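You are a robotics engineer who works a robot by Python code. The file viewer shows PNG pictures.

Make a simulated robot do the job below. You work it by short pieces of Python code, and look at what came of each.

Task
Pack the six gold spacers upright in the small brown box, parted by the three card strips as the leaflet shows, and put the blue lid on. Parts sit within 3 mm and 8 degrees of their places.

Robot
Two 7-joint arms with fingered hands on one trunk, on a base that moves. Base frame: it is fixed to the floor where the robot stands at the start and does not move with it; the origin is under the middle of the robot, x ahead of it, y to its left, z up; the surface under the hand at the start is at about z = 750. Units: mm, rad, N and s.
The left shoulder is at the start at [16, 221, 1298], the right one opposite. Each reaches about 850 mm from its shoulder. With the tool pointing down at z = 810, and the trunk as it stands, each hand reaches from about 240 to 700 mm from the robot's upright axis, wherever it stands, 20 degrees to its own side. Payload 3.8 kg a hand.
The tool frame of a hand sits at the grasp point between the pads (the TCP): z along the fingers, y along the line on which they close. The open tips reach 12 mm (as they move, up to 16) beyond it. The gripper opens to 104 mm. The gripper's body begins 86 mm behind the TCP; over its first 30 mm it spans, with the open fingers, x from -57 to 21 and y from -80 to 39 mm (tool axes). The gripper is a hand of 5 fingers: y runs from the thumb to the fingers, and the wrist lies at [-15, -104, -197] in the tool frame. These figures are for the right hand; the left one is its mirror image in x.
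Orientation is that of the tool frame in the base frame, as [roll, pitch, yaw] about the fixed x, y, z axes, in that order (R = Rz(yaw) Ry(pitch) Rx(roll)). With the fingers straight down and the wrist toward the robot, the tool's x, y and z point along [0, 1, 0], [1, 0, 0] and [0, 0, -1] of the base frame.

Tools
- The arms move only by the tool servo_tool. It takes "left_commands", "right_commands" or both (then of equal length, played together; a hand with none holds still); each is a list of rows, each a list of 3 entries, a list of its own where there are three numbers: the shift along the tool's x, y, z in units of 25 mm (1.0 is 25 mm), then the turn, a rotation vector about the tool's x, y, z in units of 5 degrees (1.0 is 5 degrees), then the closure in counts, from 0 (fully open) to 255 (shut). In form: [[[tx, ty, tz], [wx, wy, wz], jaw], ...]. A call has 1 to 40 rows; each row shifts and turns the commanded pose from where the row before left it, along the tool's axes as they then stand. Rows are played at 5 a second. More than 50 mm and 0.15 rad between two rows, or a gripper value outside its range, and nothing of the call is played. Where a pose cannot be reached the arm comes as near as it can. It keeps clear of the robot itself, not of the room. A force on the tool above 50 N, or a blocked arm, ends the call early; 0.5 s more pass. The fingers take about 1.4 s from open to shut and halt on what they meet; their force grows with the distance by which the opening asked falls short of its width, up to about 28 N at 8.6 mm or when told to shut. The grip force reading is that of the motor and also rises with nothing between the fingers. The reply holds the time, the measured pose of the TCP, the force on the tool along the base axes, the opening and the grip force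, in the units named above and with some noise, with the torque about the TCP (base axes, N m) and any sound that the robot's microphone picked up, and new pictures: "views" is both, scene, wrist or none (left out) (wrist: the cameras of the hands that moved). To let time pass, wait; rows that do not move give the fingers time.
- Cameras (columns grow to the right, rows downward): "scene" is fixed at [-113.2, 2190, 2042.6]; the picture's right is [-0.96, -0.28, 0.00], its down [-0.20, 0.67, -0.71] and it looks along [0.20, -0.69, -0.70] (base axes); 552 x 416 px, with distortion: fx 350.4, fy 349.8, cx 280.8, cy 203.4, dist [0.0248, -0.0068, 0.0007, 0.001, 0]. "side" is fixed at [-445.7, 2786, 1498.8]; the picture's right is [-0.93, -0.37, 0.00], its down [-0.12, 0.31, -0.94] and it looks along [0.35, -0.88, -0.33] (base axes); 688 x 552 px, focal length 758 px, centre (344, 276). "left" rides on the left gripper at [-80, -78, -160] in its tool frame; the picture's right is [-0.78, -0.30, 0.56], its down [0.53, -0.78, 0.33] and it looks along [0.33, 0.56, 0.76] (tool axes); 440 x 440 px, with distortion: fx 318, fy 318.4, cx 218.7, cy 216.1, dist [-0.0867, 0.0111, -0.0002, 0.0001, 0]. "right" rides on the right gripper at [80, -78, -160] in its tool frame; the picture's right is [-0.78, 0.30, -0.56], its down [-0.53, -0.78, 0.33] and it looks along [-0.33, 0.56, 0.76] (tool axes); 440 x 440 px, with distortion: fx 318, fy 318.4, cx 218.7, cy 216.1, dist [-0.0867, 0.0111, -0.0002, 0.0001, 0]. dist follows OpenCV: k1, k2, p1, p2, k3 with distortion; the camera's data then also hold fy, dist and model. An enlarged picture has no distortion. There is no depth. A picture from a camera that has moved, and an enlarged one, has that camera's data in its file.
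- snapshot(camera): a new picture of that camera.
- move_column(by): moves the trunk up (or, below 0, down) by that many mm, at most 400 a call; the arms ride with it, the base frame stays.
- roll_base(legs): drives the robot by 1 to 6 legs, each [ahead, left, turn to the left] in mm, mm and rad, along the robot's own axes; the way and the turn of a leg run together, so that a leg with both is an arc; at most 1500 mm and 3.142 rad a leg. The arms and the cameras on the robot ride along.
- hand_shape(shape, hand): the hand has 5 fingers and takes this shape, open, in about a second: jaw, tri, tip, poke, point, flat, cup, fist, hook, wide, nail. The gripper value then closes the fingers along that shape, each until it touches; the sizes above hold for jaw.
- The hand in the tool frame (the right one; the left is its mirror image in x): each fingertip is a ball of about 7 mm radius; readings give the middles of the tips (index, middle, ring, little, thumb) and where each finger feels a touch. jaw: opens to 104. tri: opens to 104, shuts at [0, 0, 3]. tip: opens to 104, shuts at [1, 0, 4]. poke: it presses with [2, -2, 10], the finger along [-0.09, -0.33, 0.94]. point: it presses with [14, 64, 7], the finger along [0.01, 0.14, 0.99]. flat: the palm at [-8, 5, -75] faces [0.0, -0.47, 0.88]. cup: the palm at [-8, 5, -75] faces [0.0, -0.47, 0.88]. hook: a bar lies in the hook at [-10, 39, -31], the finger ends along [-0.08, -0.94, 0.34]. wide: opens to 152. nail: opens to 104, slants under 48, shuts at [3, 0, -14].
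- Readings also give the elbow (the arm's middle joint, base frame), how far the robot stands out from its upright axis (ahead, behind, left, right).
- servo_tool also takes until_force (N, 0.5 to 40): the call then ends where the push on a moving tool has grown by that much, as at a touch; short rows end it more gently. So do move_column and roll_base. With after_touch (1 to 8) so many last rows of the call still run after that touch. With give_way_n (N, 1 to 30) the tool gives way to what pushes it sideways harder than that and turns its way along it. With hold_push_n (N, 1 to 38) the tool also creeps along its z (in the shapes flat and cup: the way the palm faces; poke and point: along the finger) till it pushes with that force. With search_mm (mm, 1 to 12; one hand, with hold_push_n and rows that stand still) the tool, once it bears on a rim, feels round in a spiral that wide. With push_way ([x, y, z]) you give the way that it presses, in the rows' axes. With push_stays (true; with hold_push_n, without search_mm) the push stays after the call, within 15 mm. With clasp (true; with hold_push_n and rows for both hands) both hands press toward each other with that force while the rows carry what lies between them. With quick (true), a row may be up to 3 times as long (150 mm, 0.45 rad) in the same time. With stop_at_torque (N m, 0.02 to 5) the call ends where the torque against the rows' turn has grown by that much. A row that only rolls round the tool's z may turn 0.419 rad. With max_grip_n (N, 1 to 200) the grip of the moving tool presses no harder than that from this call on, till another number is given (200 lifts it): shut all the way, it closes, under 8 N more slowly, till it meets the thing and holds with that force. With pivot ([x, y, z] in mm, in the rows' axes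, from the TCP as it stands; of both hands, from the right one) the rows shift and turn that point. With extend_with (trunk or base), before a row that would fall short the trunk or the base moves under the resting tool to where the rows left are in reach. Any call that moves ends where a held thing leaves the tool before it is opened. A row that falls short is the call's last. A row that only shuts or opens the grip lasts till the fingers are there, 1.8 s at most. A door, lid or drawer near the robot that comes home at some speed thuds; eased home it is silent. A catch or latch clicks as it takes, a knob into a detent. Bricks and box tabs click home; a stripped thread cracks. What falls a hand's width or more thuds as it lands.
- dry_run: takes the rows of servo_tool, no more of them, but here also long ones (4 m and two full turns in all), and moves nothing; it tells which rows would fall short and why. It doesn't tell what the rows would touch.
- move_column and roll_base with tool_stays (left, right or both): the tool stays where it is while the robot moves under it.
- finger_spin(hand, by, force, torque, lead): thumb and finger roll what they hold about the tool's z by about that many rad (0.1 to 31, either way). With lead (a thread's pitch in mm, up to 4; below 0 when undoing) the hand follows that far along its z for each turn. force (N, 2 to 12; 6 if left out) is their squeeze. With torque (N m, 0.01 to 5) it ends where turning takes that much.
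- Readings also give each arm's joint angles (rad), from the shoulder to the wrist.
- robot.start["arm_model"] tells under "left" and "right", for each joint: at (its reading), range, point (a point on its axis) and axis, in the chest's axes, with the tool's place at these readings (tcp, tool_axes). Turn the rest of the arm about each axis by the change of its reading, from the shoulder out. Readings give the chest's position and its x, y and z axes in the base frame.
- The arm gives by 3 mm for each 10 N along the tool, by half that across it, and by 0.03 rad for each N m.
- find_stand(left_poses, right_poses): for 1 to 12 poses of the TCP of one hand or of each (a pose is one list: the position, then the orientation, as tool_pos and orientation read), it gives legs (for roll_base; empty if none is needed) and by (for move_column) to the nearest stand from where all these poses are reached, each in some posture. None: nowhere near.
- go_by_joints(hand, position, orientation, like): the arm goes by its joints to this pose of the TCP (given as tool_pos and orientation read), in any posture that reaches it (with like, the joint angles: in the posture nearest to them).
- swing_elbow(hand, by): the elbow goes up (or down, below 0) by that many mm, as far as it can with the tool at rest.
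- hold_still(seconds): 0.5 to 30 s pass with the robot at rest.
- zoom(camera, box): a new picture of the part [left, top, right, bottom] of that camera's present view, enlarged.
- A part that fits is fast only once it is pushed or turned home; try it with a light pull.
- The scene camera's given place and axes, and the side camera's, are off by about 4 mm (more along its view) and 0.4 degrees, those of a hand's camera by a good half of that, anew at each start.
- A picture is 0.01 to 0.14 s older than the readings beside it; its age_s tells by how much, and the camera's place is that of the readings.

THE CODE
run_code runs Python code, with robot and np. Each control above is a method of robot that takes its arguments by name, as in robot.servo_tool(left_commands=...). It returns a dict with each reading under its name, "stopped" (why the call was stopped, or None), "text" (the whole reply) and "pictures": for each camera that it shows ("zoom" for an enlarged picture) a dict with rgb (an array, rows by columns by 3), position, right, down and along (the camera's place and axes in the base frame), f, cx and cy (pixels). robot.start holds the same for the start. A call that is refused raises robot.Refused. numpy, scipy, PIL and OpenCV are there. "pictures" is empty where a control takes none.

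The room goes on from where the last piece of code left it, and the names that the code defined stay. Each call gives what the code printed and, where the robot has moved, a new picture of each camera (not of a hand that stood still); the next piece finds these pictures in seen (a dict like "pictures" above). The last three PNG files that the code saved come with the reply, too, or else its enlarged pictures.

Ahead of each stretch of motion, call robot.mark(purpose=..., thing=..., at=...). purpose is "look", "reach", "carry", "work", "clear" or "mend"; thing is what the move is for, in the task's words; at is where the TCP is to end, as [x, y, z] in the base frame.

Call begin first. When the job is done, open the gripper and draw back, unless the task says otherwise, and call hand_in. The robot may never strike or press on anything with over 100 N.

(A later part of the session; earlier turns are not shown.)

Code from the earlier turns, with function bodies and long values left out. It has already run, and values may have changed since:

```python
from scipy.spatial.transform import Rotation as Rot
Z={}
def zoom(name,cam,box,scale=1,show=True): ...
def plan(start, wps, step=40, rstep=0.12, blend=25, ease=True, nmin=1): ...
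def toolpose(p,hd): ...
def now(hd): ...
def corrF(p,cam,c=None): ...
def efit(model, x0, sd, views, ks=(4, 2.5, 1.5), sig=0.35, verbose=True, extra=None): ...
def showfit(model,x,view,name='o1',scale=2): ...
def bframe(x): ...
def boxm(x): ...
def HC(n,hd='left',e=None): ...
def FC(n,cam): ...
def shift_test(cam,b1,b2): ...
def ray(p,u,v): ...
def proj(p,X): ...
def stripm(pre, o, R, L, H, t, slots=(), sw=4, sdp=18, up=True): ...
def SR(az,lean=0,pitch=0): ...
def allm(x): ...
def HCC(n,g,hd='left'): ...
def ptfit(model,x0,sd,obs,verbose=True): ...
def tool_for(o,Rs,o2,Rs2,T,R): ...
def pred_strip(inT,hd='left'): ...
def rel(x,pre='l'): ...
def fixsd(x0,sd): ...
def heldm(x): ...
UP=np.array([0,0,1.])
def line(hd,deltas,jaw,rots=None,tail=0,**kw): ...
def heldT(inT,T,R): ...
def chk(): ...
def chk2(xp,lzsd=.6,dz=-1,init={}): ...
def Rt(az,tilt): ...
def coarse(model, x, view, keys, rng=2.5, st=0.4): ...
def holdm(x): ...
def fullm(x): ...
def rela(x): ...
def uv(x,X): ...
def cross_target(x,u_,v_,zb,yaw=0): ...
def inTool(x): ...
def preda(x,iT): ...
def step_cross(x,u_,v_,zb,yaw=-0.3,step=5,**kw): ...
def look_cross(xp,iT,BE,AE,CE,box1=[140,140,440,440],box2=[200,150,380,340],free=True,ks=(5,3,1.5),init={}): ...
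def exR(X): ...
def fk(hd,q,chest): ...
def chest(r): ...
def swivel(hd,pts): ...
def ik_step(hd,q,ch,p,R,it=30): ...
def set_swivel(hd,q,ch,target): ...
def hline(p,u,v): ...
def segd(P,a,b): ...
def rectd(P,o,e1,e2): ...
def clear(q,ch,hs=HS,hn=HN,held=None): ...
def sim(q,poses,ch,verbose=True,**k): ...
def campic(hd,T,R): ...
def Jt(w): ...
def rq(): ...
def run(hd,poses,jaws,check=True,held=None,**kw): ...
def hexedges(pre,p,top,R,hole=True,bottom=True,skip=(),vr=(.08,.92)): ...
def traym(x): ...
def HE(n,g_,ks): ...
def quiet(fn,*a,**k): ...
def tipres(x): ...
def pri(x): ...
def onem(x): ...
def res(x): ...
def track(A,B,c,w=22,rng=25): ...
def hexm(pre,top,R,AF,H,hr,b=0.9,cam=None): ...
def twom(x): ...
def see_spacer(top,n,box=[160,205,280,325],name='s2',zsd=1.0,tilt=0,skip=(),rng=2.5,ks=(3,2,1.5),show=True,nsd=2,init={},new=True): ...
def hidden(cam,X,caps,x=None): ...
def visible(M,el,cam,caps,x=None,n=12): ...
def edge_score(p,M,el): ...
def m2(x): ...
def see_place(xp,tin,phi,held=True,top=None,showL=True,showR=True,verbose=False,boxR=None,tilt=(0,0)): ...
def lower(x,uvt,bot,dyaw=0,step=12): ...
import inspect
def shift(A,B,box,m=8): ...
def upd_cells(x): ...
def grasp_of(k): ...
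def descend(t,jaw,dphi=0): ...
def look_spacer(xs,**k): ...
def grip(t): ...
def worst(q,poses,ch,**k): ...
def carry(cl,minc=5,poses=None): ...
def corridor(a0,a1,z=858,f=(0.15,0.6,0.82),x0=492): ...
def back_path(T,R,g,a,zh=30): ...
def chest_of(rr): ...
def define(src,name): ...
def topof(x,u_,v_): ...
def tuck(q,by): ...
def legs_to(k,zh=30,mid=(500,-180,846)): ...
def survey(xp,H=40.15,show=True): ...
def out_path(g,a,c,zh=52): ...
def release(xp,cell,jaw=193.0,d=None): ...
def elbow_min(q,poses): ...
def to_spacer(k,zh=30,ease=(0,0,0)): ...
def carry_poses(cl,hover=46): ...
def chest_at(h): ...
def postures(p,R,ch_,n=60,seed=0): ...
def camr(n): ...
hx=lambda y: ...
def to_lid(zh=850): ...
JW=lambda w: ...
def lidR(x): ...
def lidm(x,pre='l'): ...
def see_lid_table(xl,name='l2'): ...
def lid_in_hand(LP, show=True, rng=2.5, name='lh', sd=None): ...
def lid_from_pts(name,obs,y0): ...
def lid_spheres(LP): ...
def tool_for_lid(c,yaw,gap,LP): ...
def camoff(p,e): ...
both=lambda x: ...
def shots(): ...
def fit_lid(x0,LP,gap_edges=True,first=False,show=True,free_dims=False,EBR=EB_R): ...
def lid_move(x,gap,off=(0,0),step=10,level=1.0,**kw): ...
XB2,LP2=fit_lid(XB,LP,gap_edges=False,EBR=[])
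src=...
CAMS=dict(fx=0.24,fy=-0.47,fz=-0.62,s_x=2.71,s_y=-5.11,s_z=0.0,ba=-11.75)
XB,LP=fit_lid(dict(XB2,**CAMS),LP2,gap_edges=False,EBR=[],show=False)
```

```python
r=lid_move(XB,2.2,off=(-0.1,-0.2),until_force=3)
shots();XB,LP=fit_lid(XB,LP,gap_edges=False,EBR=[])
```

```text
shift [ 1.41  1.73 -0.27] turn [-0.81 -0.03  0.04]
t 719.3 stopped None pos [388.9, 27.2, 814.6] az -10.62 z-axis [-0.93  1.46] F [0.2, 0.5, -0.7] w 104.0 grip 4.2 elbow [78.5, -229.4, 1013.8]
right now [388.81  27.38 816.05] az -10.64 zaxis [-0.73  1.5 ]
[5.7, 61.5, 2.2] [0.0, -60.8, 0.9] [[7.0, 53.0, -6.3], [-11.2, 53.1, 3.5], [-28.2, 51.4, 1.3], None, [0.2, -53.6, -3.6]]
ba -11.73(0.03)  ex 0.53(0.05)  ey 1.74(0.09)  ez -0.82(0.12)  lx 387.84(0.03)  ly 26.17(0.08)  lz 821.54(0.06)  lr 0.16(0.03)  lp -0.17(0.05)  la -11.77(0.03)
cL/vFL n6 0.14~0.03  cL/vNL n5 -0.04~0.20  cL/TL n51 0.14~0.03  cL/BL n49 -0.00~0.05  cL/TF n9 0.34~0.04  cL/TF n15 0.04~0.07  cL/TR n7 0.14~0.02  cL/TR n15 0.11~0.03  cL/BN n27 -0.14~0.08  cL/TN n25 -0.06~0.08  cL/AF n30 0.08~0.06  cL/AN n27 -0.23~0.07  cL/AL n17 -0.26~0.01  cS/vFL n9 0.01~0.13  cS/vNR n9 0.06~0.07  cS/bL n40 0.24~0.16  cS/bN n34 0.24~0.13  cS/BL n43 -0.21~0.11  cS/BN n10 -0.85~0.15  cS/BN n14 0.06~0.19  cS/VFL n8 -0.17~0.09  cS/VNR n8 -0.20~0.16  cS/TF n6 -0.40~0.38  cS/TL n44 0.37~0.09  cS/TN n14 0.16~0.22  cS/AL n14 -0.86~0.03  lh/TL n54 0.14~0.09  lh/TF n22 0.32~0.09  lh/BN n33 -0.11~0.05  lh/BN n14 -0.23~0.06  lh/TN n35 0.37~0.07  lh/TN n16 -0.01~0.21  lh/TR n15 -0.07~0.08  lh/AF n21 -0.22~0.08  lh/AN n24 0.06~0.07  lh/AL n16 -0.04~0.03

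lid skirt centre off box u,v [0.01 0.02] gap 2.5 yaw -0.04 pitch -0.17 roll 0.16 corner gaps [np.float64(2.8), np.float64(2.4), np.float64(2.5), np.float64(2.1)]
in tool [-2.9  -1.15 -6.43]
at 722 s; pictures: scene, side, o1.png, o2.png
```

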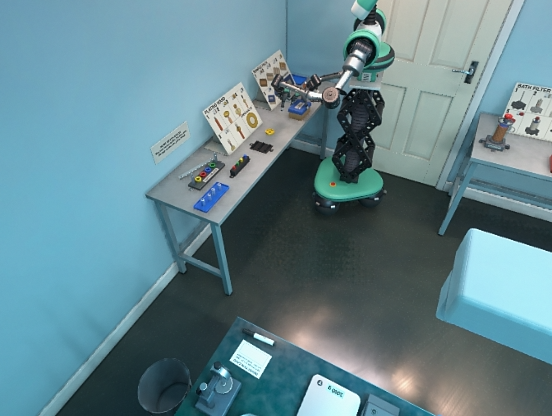

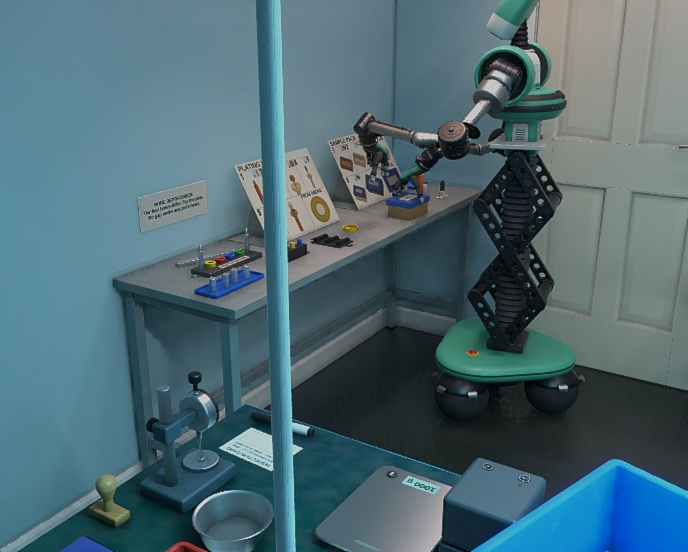

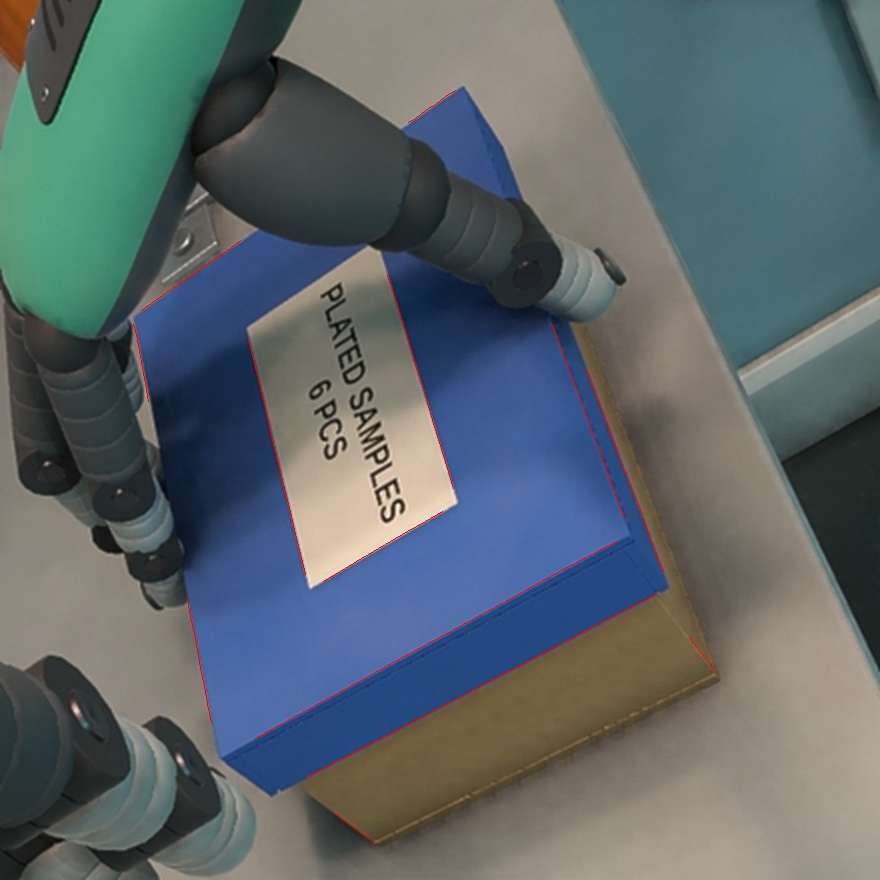

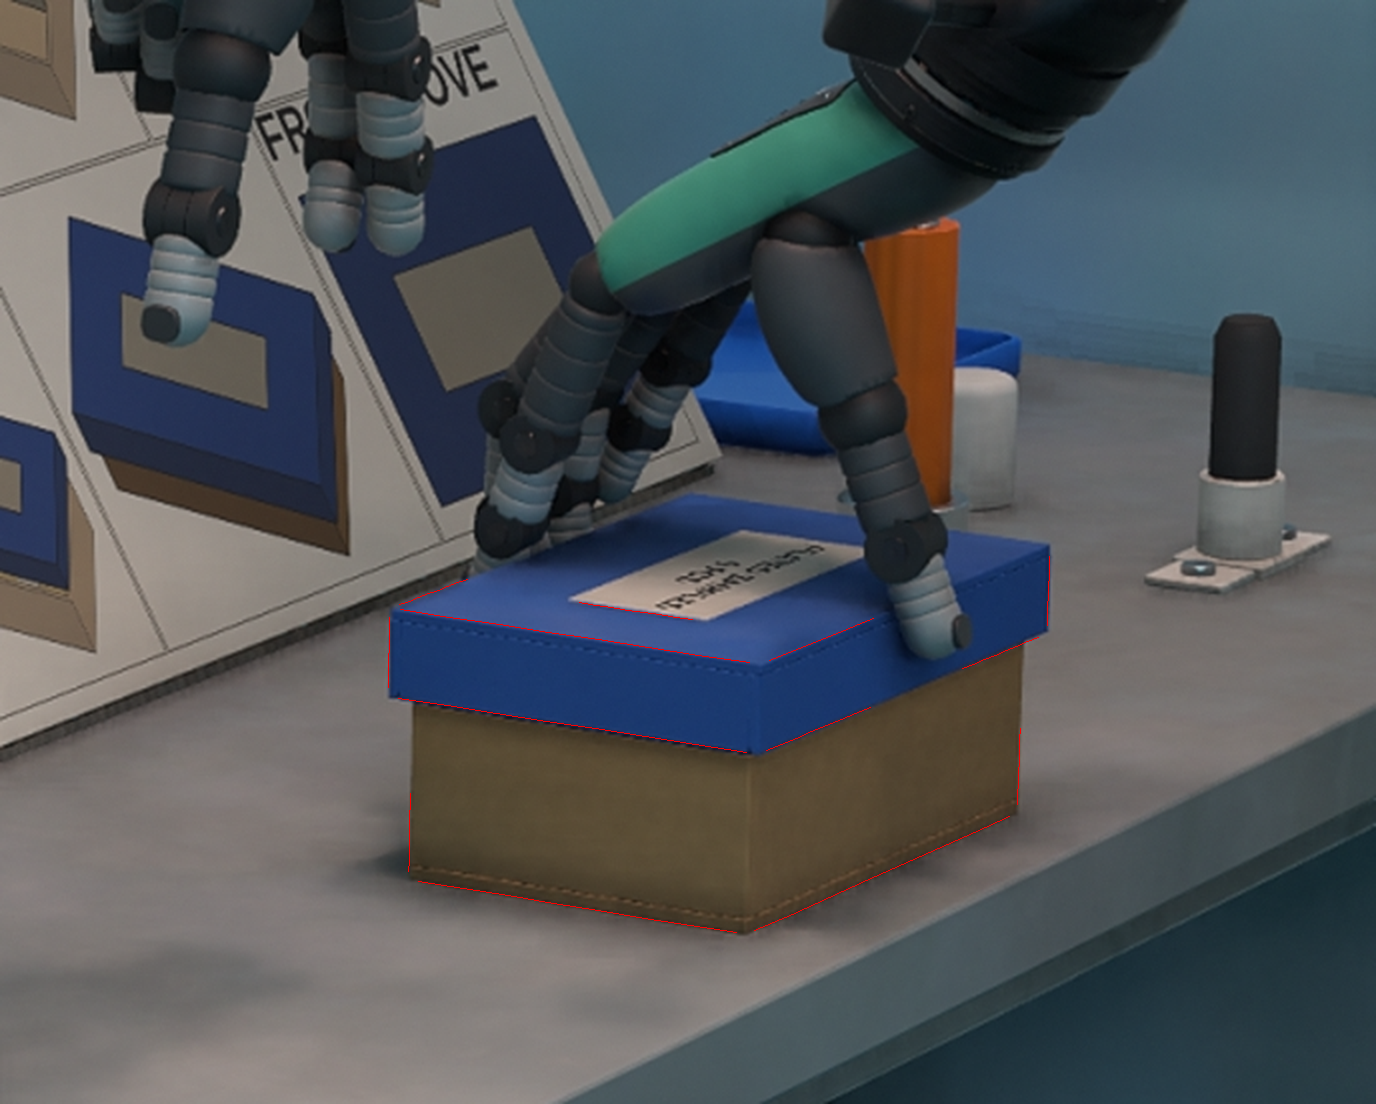

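```python
T,R=now('right')
robot.mark(purpose='work',thing='blue lid',at=(T-UP*22).round(1).tolist())
r=line('right',[-UP*d_ for d_ in (2,2,3,4,4,3.5,3,2,1.5)],255,until_force=3);print(r['right_fingertips'],r.get('right_touch'));print([l for l in r['text'].split('\n') if any(w_ in l.lower() for w_ in ('sound','click','heard','stop','thud'))])
shots();XB,LP=fit_lid(XB,LP,gap_edges=False,EBR=[])
```

```text
t 727.2 stopped stopped in row 9 (right hand): the force on the tool changed by as much as was asked; the commanded pose now lies on the row's line, as far along as the tool got pos [390.0, 27.7, 793.8] az -10.68 z-axis [-0.93  1.46] F [-0.3, -0.1, 0.8] w 104.8 grip 3.3 elbow [79.6, -228.0, 1013.6]
right now [389.32  27.82 792.17] az -10.71 zaxis [-0.9  1.5]
[[6.2, 59.0, 2.2], [-11.5, 58.3, 4.7], [-27.1, 57.8, 0.4], [-42.7, 54.1, -17.0], [0.0, -62.0, 1.3]] [[7.0, 53.2, -6.1], [-10.8, 51.8, 4.0], [-26.8, 52.3, 0.0], None, [0.0, -53.2, -4.6]]
["stopped in row 9 (right hand): the force on the tool changed by as much as was asked; the commanded pose now lies on the row's line, as far along as the tool got"]
ba -11.73(0.03)  ex 2.52(0.05)  ey 1.79(0.09)  ez -1.09(0.13)  lx 389.11(0.03)  ly 26.66(0.07)  lz 800.16(0.06)  lr 0.25(0.03)  lp -0.07(0.04)  la -11.75(0.03)
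cL/vFL n5 0.06~0.10  cL/vNL n5 0.76~0.40  cL/TL n49 0.04~0.03  cL/BL n47 -0.08~0.04  cL/TF n8 0.32~0.07  cL/TF n15 0.48~0.08  cL/TR n6 0.14~0.02  cL/TR n10 0.15~0.04  cL/BN n26 -0.06~0.03  cL/TN n25 0.01~0.09  cL/AF n29 0.12~0.03  cL/AN n27 -0.18~0.06  cL/AL n16 -0.27~0.02  cS/vFL n9 0.06~0.16  cS/vNR n9 0.64~0.08  cS/bL n40 0.31~0.13  cS/bN n34 0.07~0.23  cS/BL n43 -0.01~0.06  cS/BN n10 -0.94~0.07  cS/BN n14 0.03~0.18  cS/VFL n8 0.11~0.13  cS/VNR n8 -0.06~0.10  cS/TF n9 -0.23~0.08  cS/TL n43 0.24~0.07  cS/TN n14 0.05~0.13  cS/AL n14 -0.98~0.06  lh/TL n54 0.04~0.19  lh/TF n22 0.65~0.13  lh/BN n33 -0.37~0.07  lh/BN n14 -0.24~0.11  lh/TN n35 0.22~0.05  lh/TN n16 0.09~0.03  lh/TR n15 -0.13~0.07  lh/AF n21 -0.08~0.10  lh/AN n24 0.05~0.06  lh/AL n16 0.04~0.05

lid skirt centre off box u,v [1.11 0.79] gap -18.9 yaw -0.02 pitch -0.07 roll 0.25 corner gaps [np.float64(-18.5), np.float64(-19.2), np.float64(-18.7), np.float64(-19.3)]
in tool [-2.71 -1.33 -7.04]
at 730 s; pictures: scene, right, side, o1.png, o2.png
```

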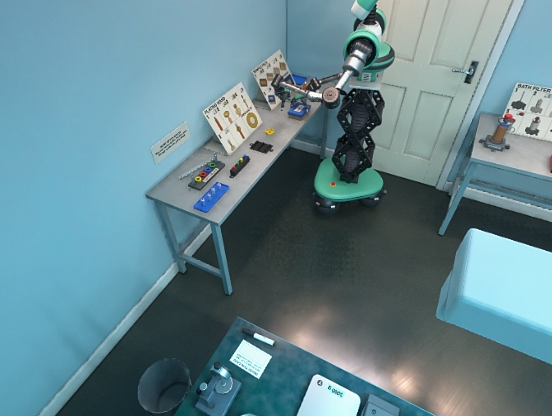

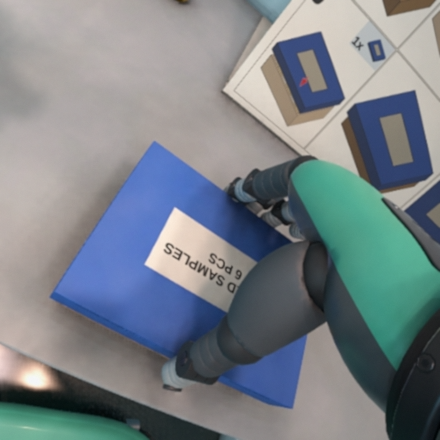

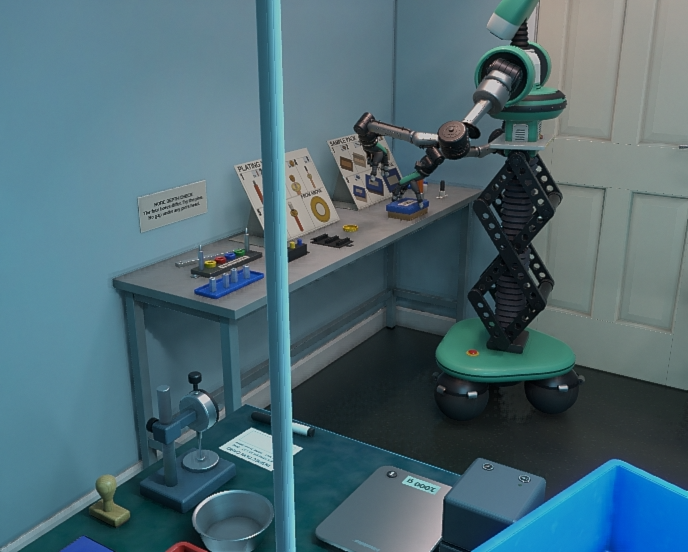

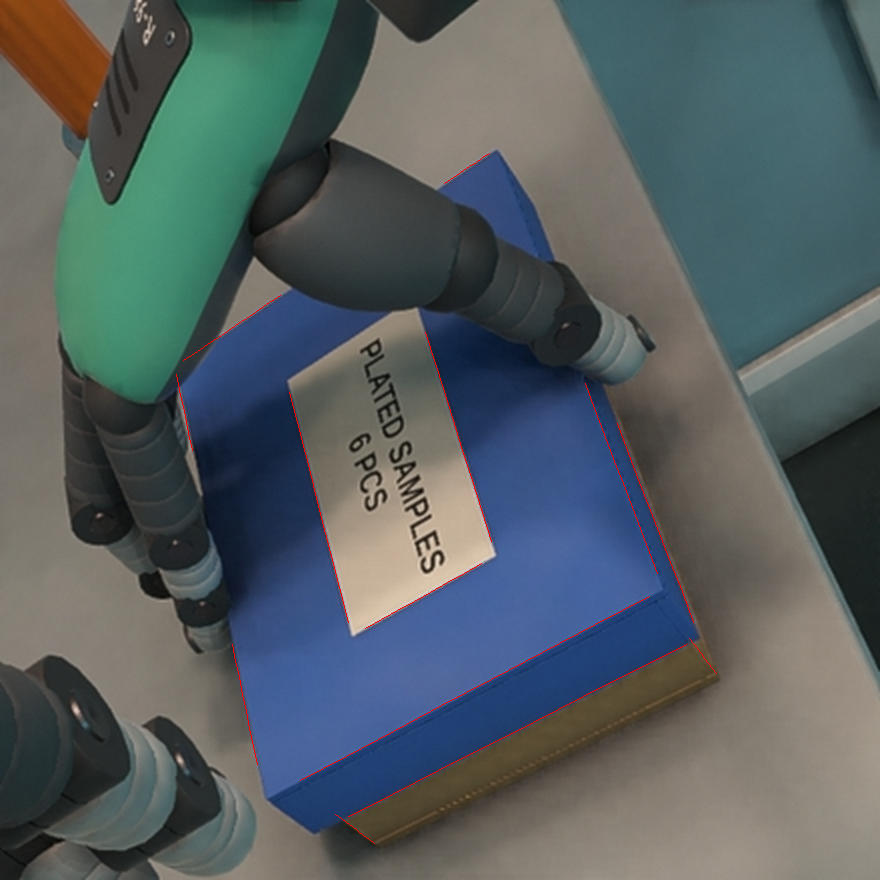

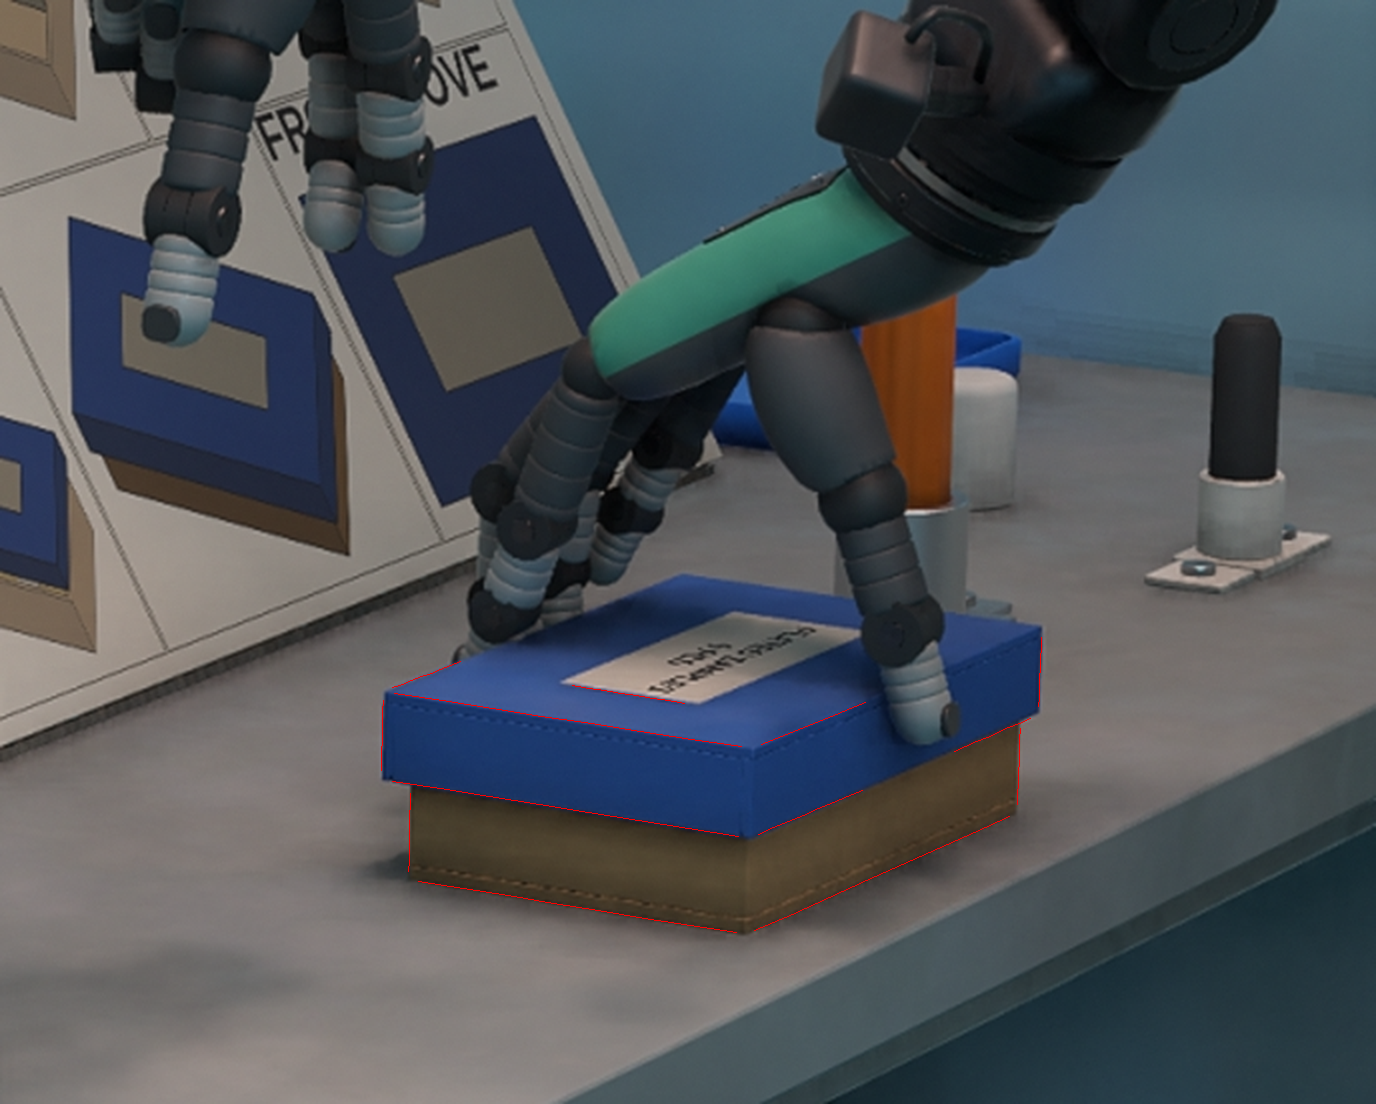

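```python
c,u,v=bframe(XB);T,R=now('right')
robot.mark(purpose='work',thing='blue lid',at=(T-UP*6).round(1).tolist())
r=line('right',[u*0.5-v*0.7-UP*0.5,-UP*0.5]+[-UP*1.5]*7,255,max_grip_n=10,until_force=20);print(r['right_fingertips'],r.get('right_touch'));print([l for l in r['text'].split('\n') if not l.startswith(('left_','right_','chest','trunk','robot x','stands','t:'))])
shots();XB,LP=fit_lid(XB,LP,gap_edges=False,EBR=[])
```

```text
t 734.9 stopped None pos [390.7, 27.6, 789.5] az -10.74 z-axis [-0.39  1.53] F [-2.1, -1.2, 13.4] w 104.8 grip 9.5 elbow [79.8, -227.3, 1011.4]
right now [388.73  28.25 788.  ] az -10.67 zaxis [-0.39  1.57]
[[5.7, 59.4, 1.2], [-11.5, 58.3, 4.7], [-27.5, 57.4, 0.4], [-42.7, 54.1, -17.0], [-1.3, -61.2, 0.7]] [[6.7, 52.8, -8.6], [-10.6, 52.0, 4.0], [-27.2, 51.7, 0.1], None, [0.3, -53.2, -7.9]]
["right joints allow a turn about the tool's z of: [0.698, -2.967]"]
ba -11.73(0.03)  ex 3.28(0.06)  ey -0.41(0.11)  ez -2.25(0.12)  lx 390.13(0.04)  ly 24.47(0.09)  lz 796.27(0.07)  lr -0.07(0.04)  lp -0.20(0.06)  la -11.92(0.03)
cL/vFL n2 0.47~1.08  cL/vNL n4 -0.66~0.88  cL/TL n48 0.24~0.15  cL/BL n46 0.49~0.05  cL/TF n7 0.24~0.41  cL/TF n15 -0.35~0.04  cL/TR n6 -0.03~0.03  cL/TR n7 0.35~0.04  cL/BN n26 0.19~0.02  cL/TN n25 0.04~0.12  cL/AF n29 -0.37~0.12  cL/AN n27 -0.38~0.10  cL/AL n16 -0.18~0.04  cS/vFL n9 0.88~0.10  cS/vNR n9 1.00~0.03  cS/bL n40 0.28~0.11  cS/bN n34 -0.04~0.19  cS/BL n26 1.15~0.28  cS/BN n5 -0.12~0.29  cS/BN n8 -0.11~0.39  cS/VFL n8 -0.56~0.12  cS/VNR n8 -0.80~0.17  cS/TF n1 -0.06~0.00  cS/TL n43 -0.25~0.26  cS/TN n14 0.12~0.23  cS/AL n1 -1.59~0.00  lh/TL n54 0.18~0.07  lh/TF n23 0.17~0.03  lh/BN n34 -0.13~0.05  lh/BN n14 0.03~0.09  lh/TN n35 0.27~0.11  lh/TN n16 0.05~0.08  lh/TR n15 0.06~0.04  lh/AF n21 -0.31~0.03  lh/AN n24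 -0.09~0.01  lh/AL n16 -0.19~0.04

lid skirt centre off box u,v [ 2.6  -1.27] gap -22.8 yaw -0.19 pitch -0.20 roll -0.07 corner gaps [np.float64(-22.7), np.float64(-22.5), np.float64(-23.1), np.float64(-22.9)]
in tool [ -3.38  -1.41 -10.63]
at 737 s; pictures: scene, right, side, o1.png, o2.png
```

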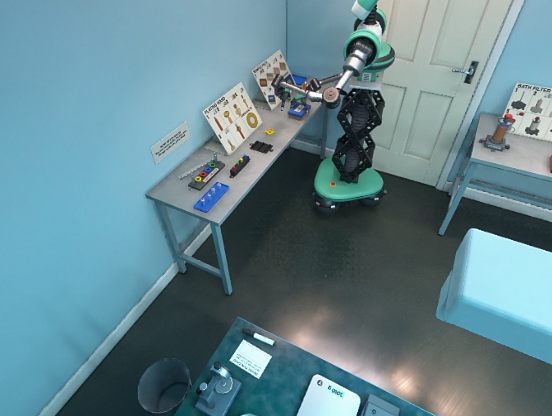

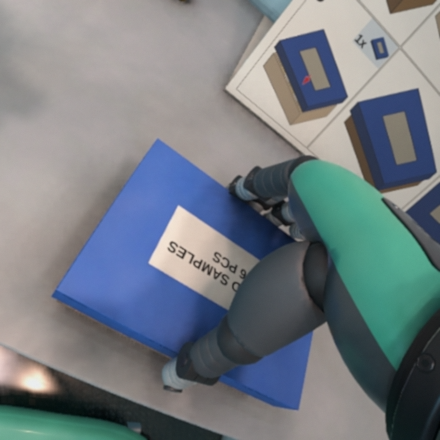

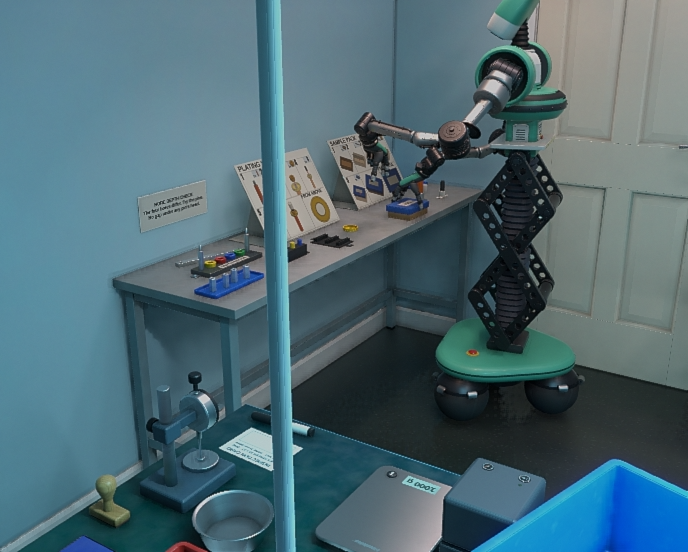

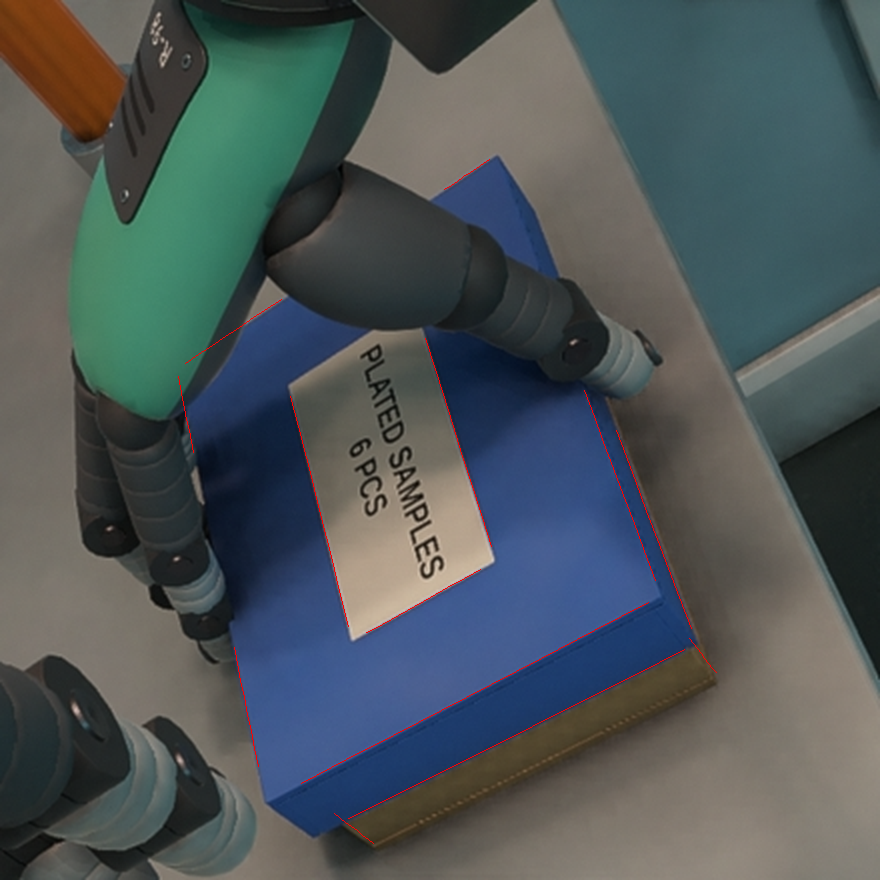

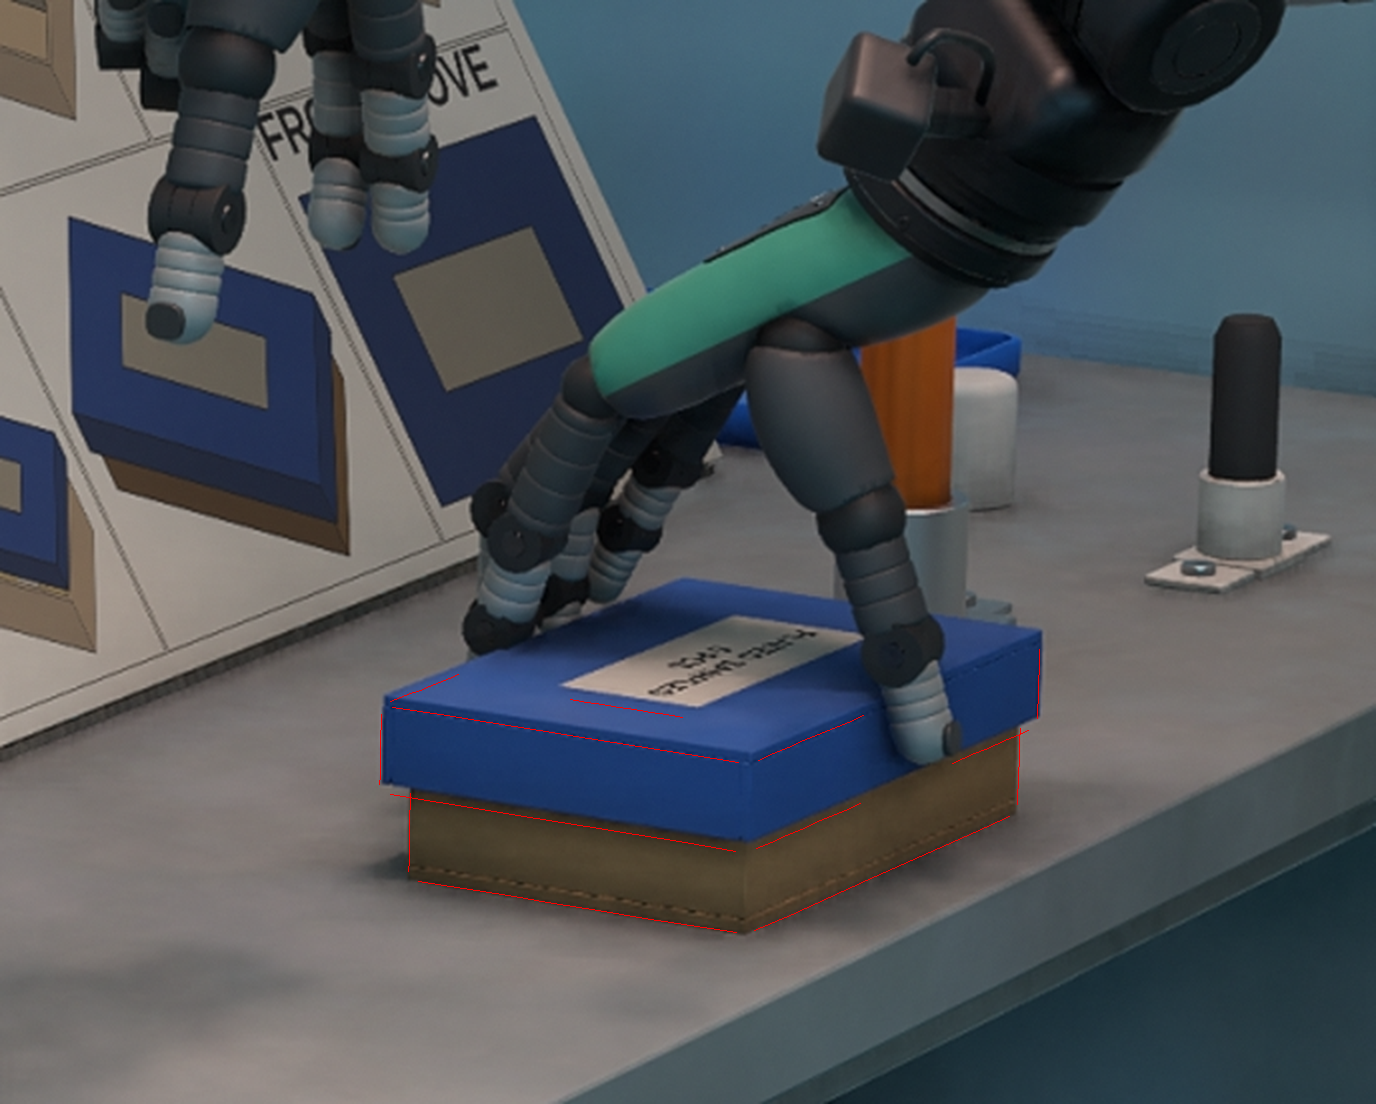

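```python
r=line('right',[-UP*1.5]*4,255,tail=2,until_force=10);print(r['right_fingertips'],r.get('right_touch'));print([l for l in r['text'].split('\n') if not l.startswith(('left_','right_','chest','trunk','robot x','stands','t:'))])
zoom('cS2','side',[361,160,451,232],2);
```

```text
t 741.1 stopped None pos [391.4, 28.4, 785.1] az -10.52 z-axis [-0.07  1.7 ] F [-1.8, -1.0, 18.9] w 104.4 grip 10.0 elbow [80.4, -225.4, 1010.8]
right now [390.8   28.97 785.36] az -10.61 zaxis [-0.19  1.73]
[[6.0, 63.0, 1.6], [-11.5, 58.3, 4.7], [-27.5, 56.9, -0.1], [-43.5, 55.5, -18.0], [0.2, -63.6, -0.2]] [[7.4, 51.9, -13.5], [-11.4, 52.7, 4.1], [-27.7, 52.1, -0.8], [-43.4, 50.8, -13.9], [0.7, -54.5, -12.2]]
["right joints allow a turn about the tool's z of: [0.698, -2.967]"]
at 742 s; pictures: scene, right, side, cS2.png
```

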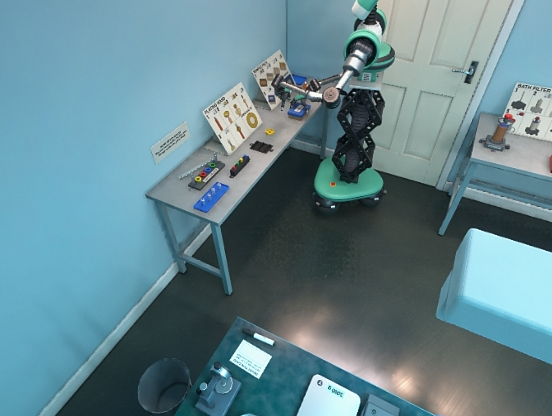

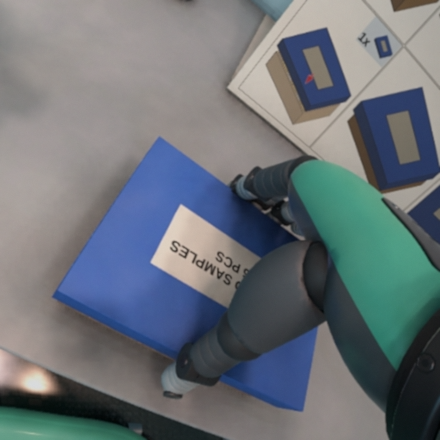

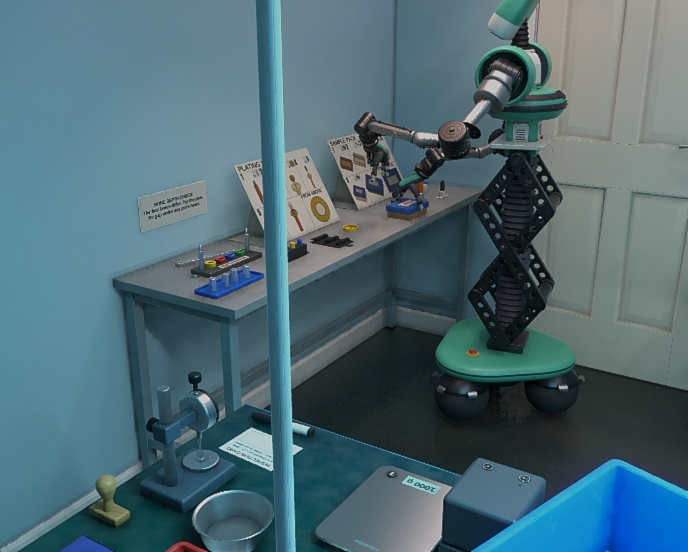

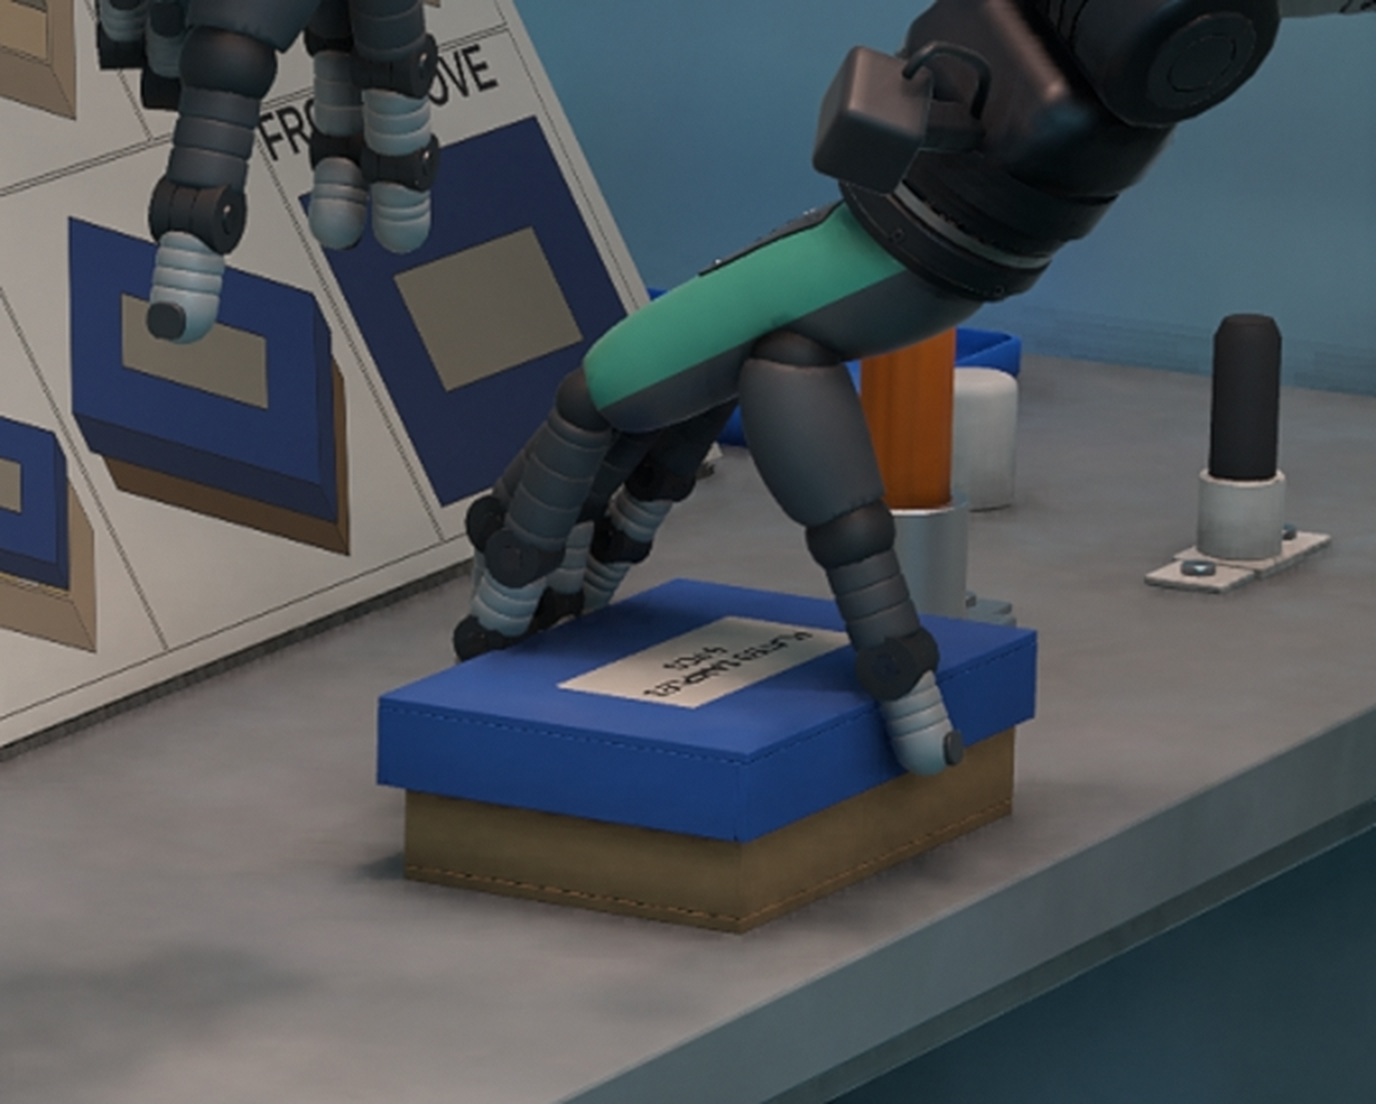

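```python
r=line('right',[UP*2.5,UP*2.5,UP*2],255,tail=2,max_grip_n=4);print(r['right_fingertips'],r.get('right_touch'),r.get('right_mean force'))
zoom('p0','side',[361,160,451,232],2,show=False)
r=line('right',[UP*1.5]*3,255,tail=2,until_force=3.5);print(r['right_fingertips'],r.get('right_touch'),r.get('right_mean force'))
zoom('p1','side',[361,160,451,232],2)
g_=lambda n:Z[n]['rgb'].astype(np.float32).mean(2)
for a_,b_ in (('cS2','p0'),('p0','p1')):
    print(a_,b_,'lid',shift(g_(a_),g_(b_),(180,338,225,398),m=14),'lid NR',shift(g_(a_),g_(b_),(495,305,530,356),m=14),'box',shift(g_(a_),g_(b_),(190,420,240,455),m=14))
```

```text
t 746.4 stopped None pos [392.5, 27.4, 787.1] az -10.63 z-axis [-0.44  1.54] F [2.1, 0.2, 9.4] w 103.2 grip 4.5 elbow [78.0, -227.7, 1011.2]
right now [391.87  28.6  785.59] az -10.71 zaxis [-0.42  1.74]
[[6.1, 63.4, 0.4], [-11.2, 57.1, 4.0], [-28.7, 55.8, 0.3], [-43.5, 59.1, -20.9], [0.4, -64.6, -0.1]] [[6.9, 50.7, -12.3], None, [-27.8, 50.6, 0.1], None, [0.8, -54.8, -11.0]] [1.97, 0.63, 8.26]
t 749.6 stopped None pos [391.5, 27.5, 789.3] az -10.57 z-axis [-0.36  1.35] F [1.4, 0.8, 4.7] w 103.2 grip 4.0 elbow [80.4, -228.5, 1011.7]
right now [391.74  26.71 788.94] az -10.60 zaxis [-0.43  1.39]
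[[7.3, 63.1, 1.1], [-11.2, 57.1, 4.0], [-28.7, 55.8, 0.3], [-42.6, 58.5, -19.7], [0.4, -64.6, -0.1]] [[7.0, 51.4, -10.3], None, [-28.4, 50.0, 0.2], None, [1.0, -54.4, -8.9]] [1.32, 0.16, 3.93]
cS2 p0 lid (np.float32(2.2), np.float32(-0.91), 0.991) lid NR (np.float32(1.88), np.float32(-0.91), 0.991) box (np.float32(1.16), np.float32(0.17), 0.993)
p0 p1 lid (np.float32(1.32), np.float32(-0.35), 0.988) lid NR (np.float32(1.2), np.float32(-0.33), 0.991) box (np.float32(0.7), np.float32(0.11), 0.994)
at 751 s; pictures: scene, right, side, p1.png
```

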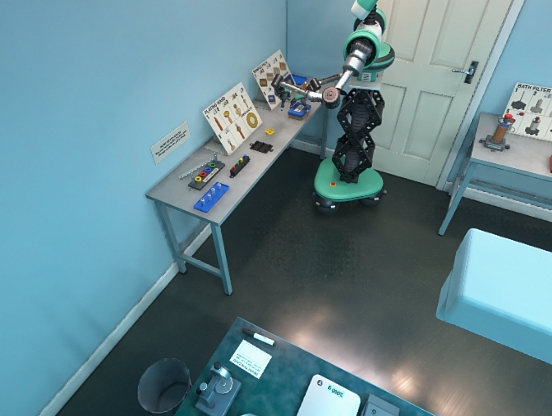

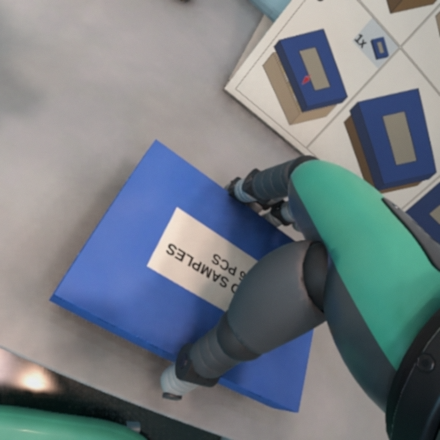

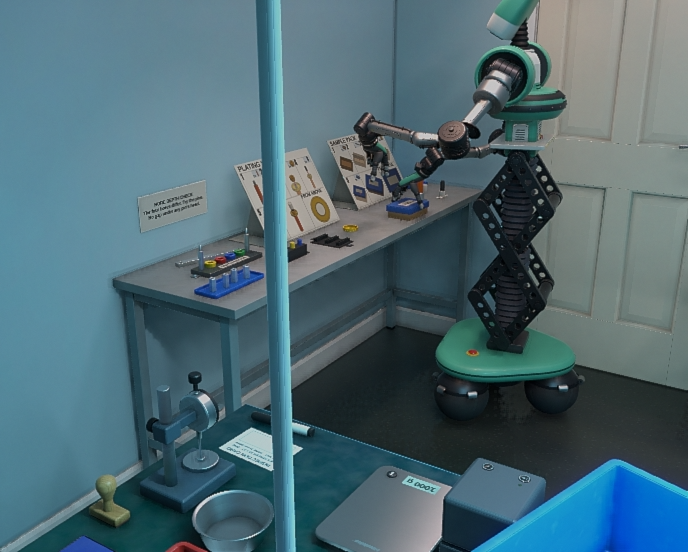

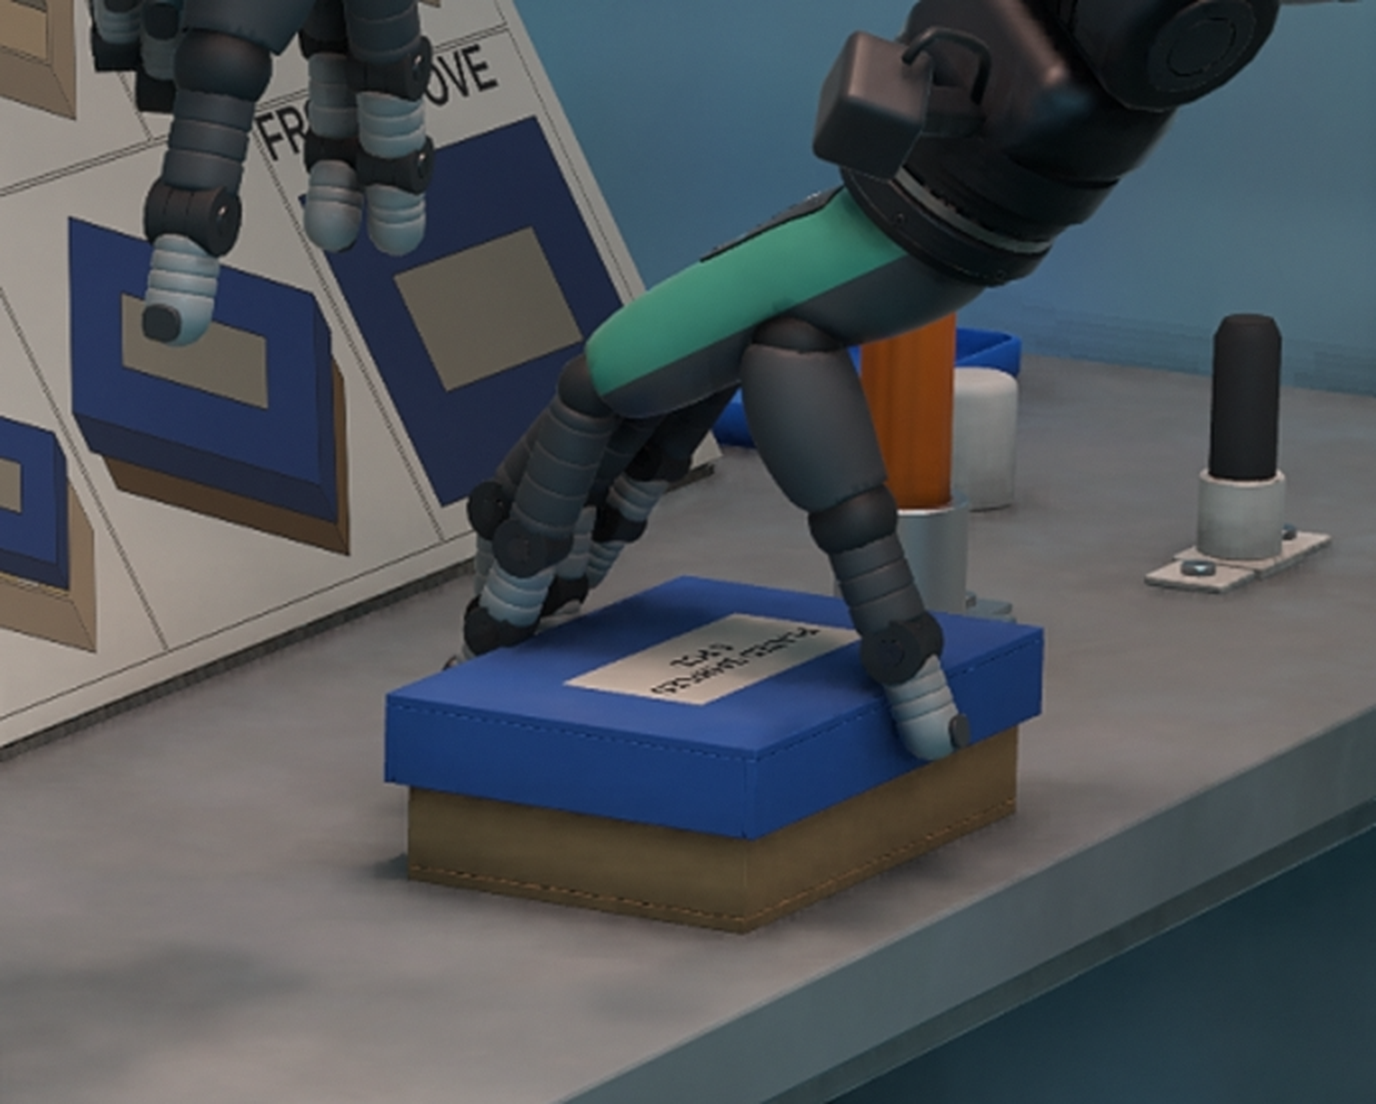

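```python
print(now('right'))
```

```text
(array([391.75,  26.72, 788.94]), Rotation.from_matrix(array([[ 0.18,  0.98, -0.01],
                            [ 0.98, -0.18,  0.02],
                            [ 0.02, -0.01, -1.  ]])))
at 753 s; pictures: none, as the robot has not moved
```

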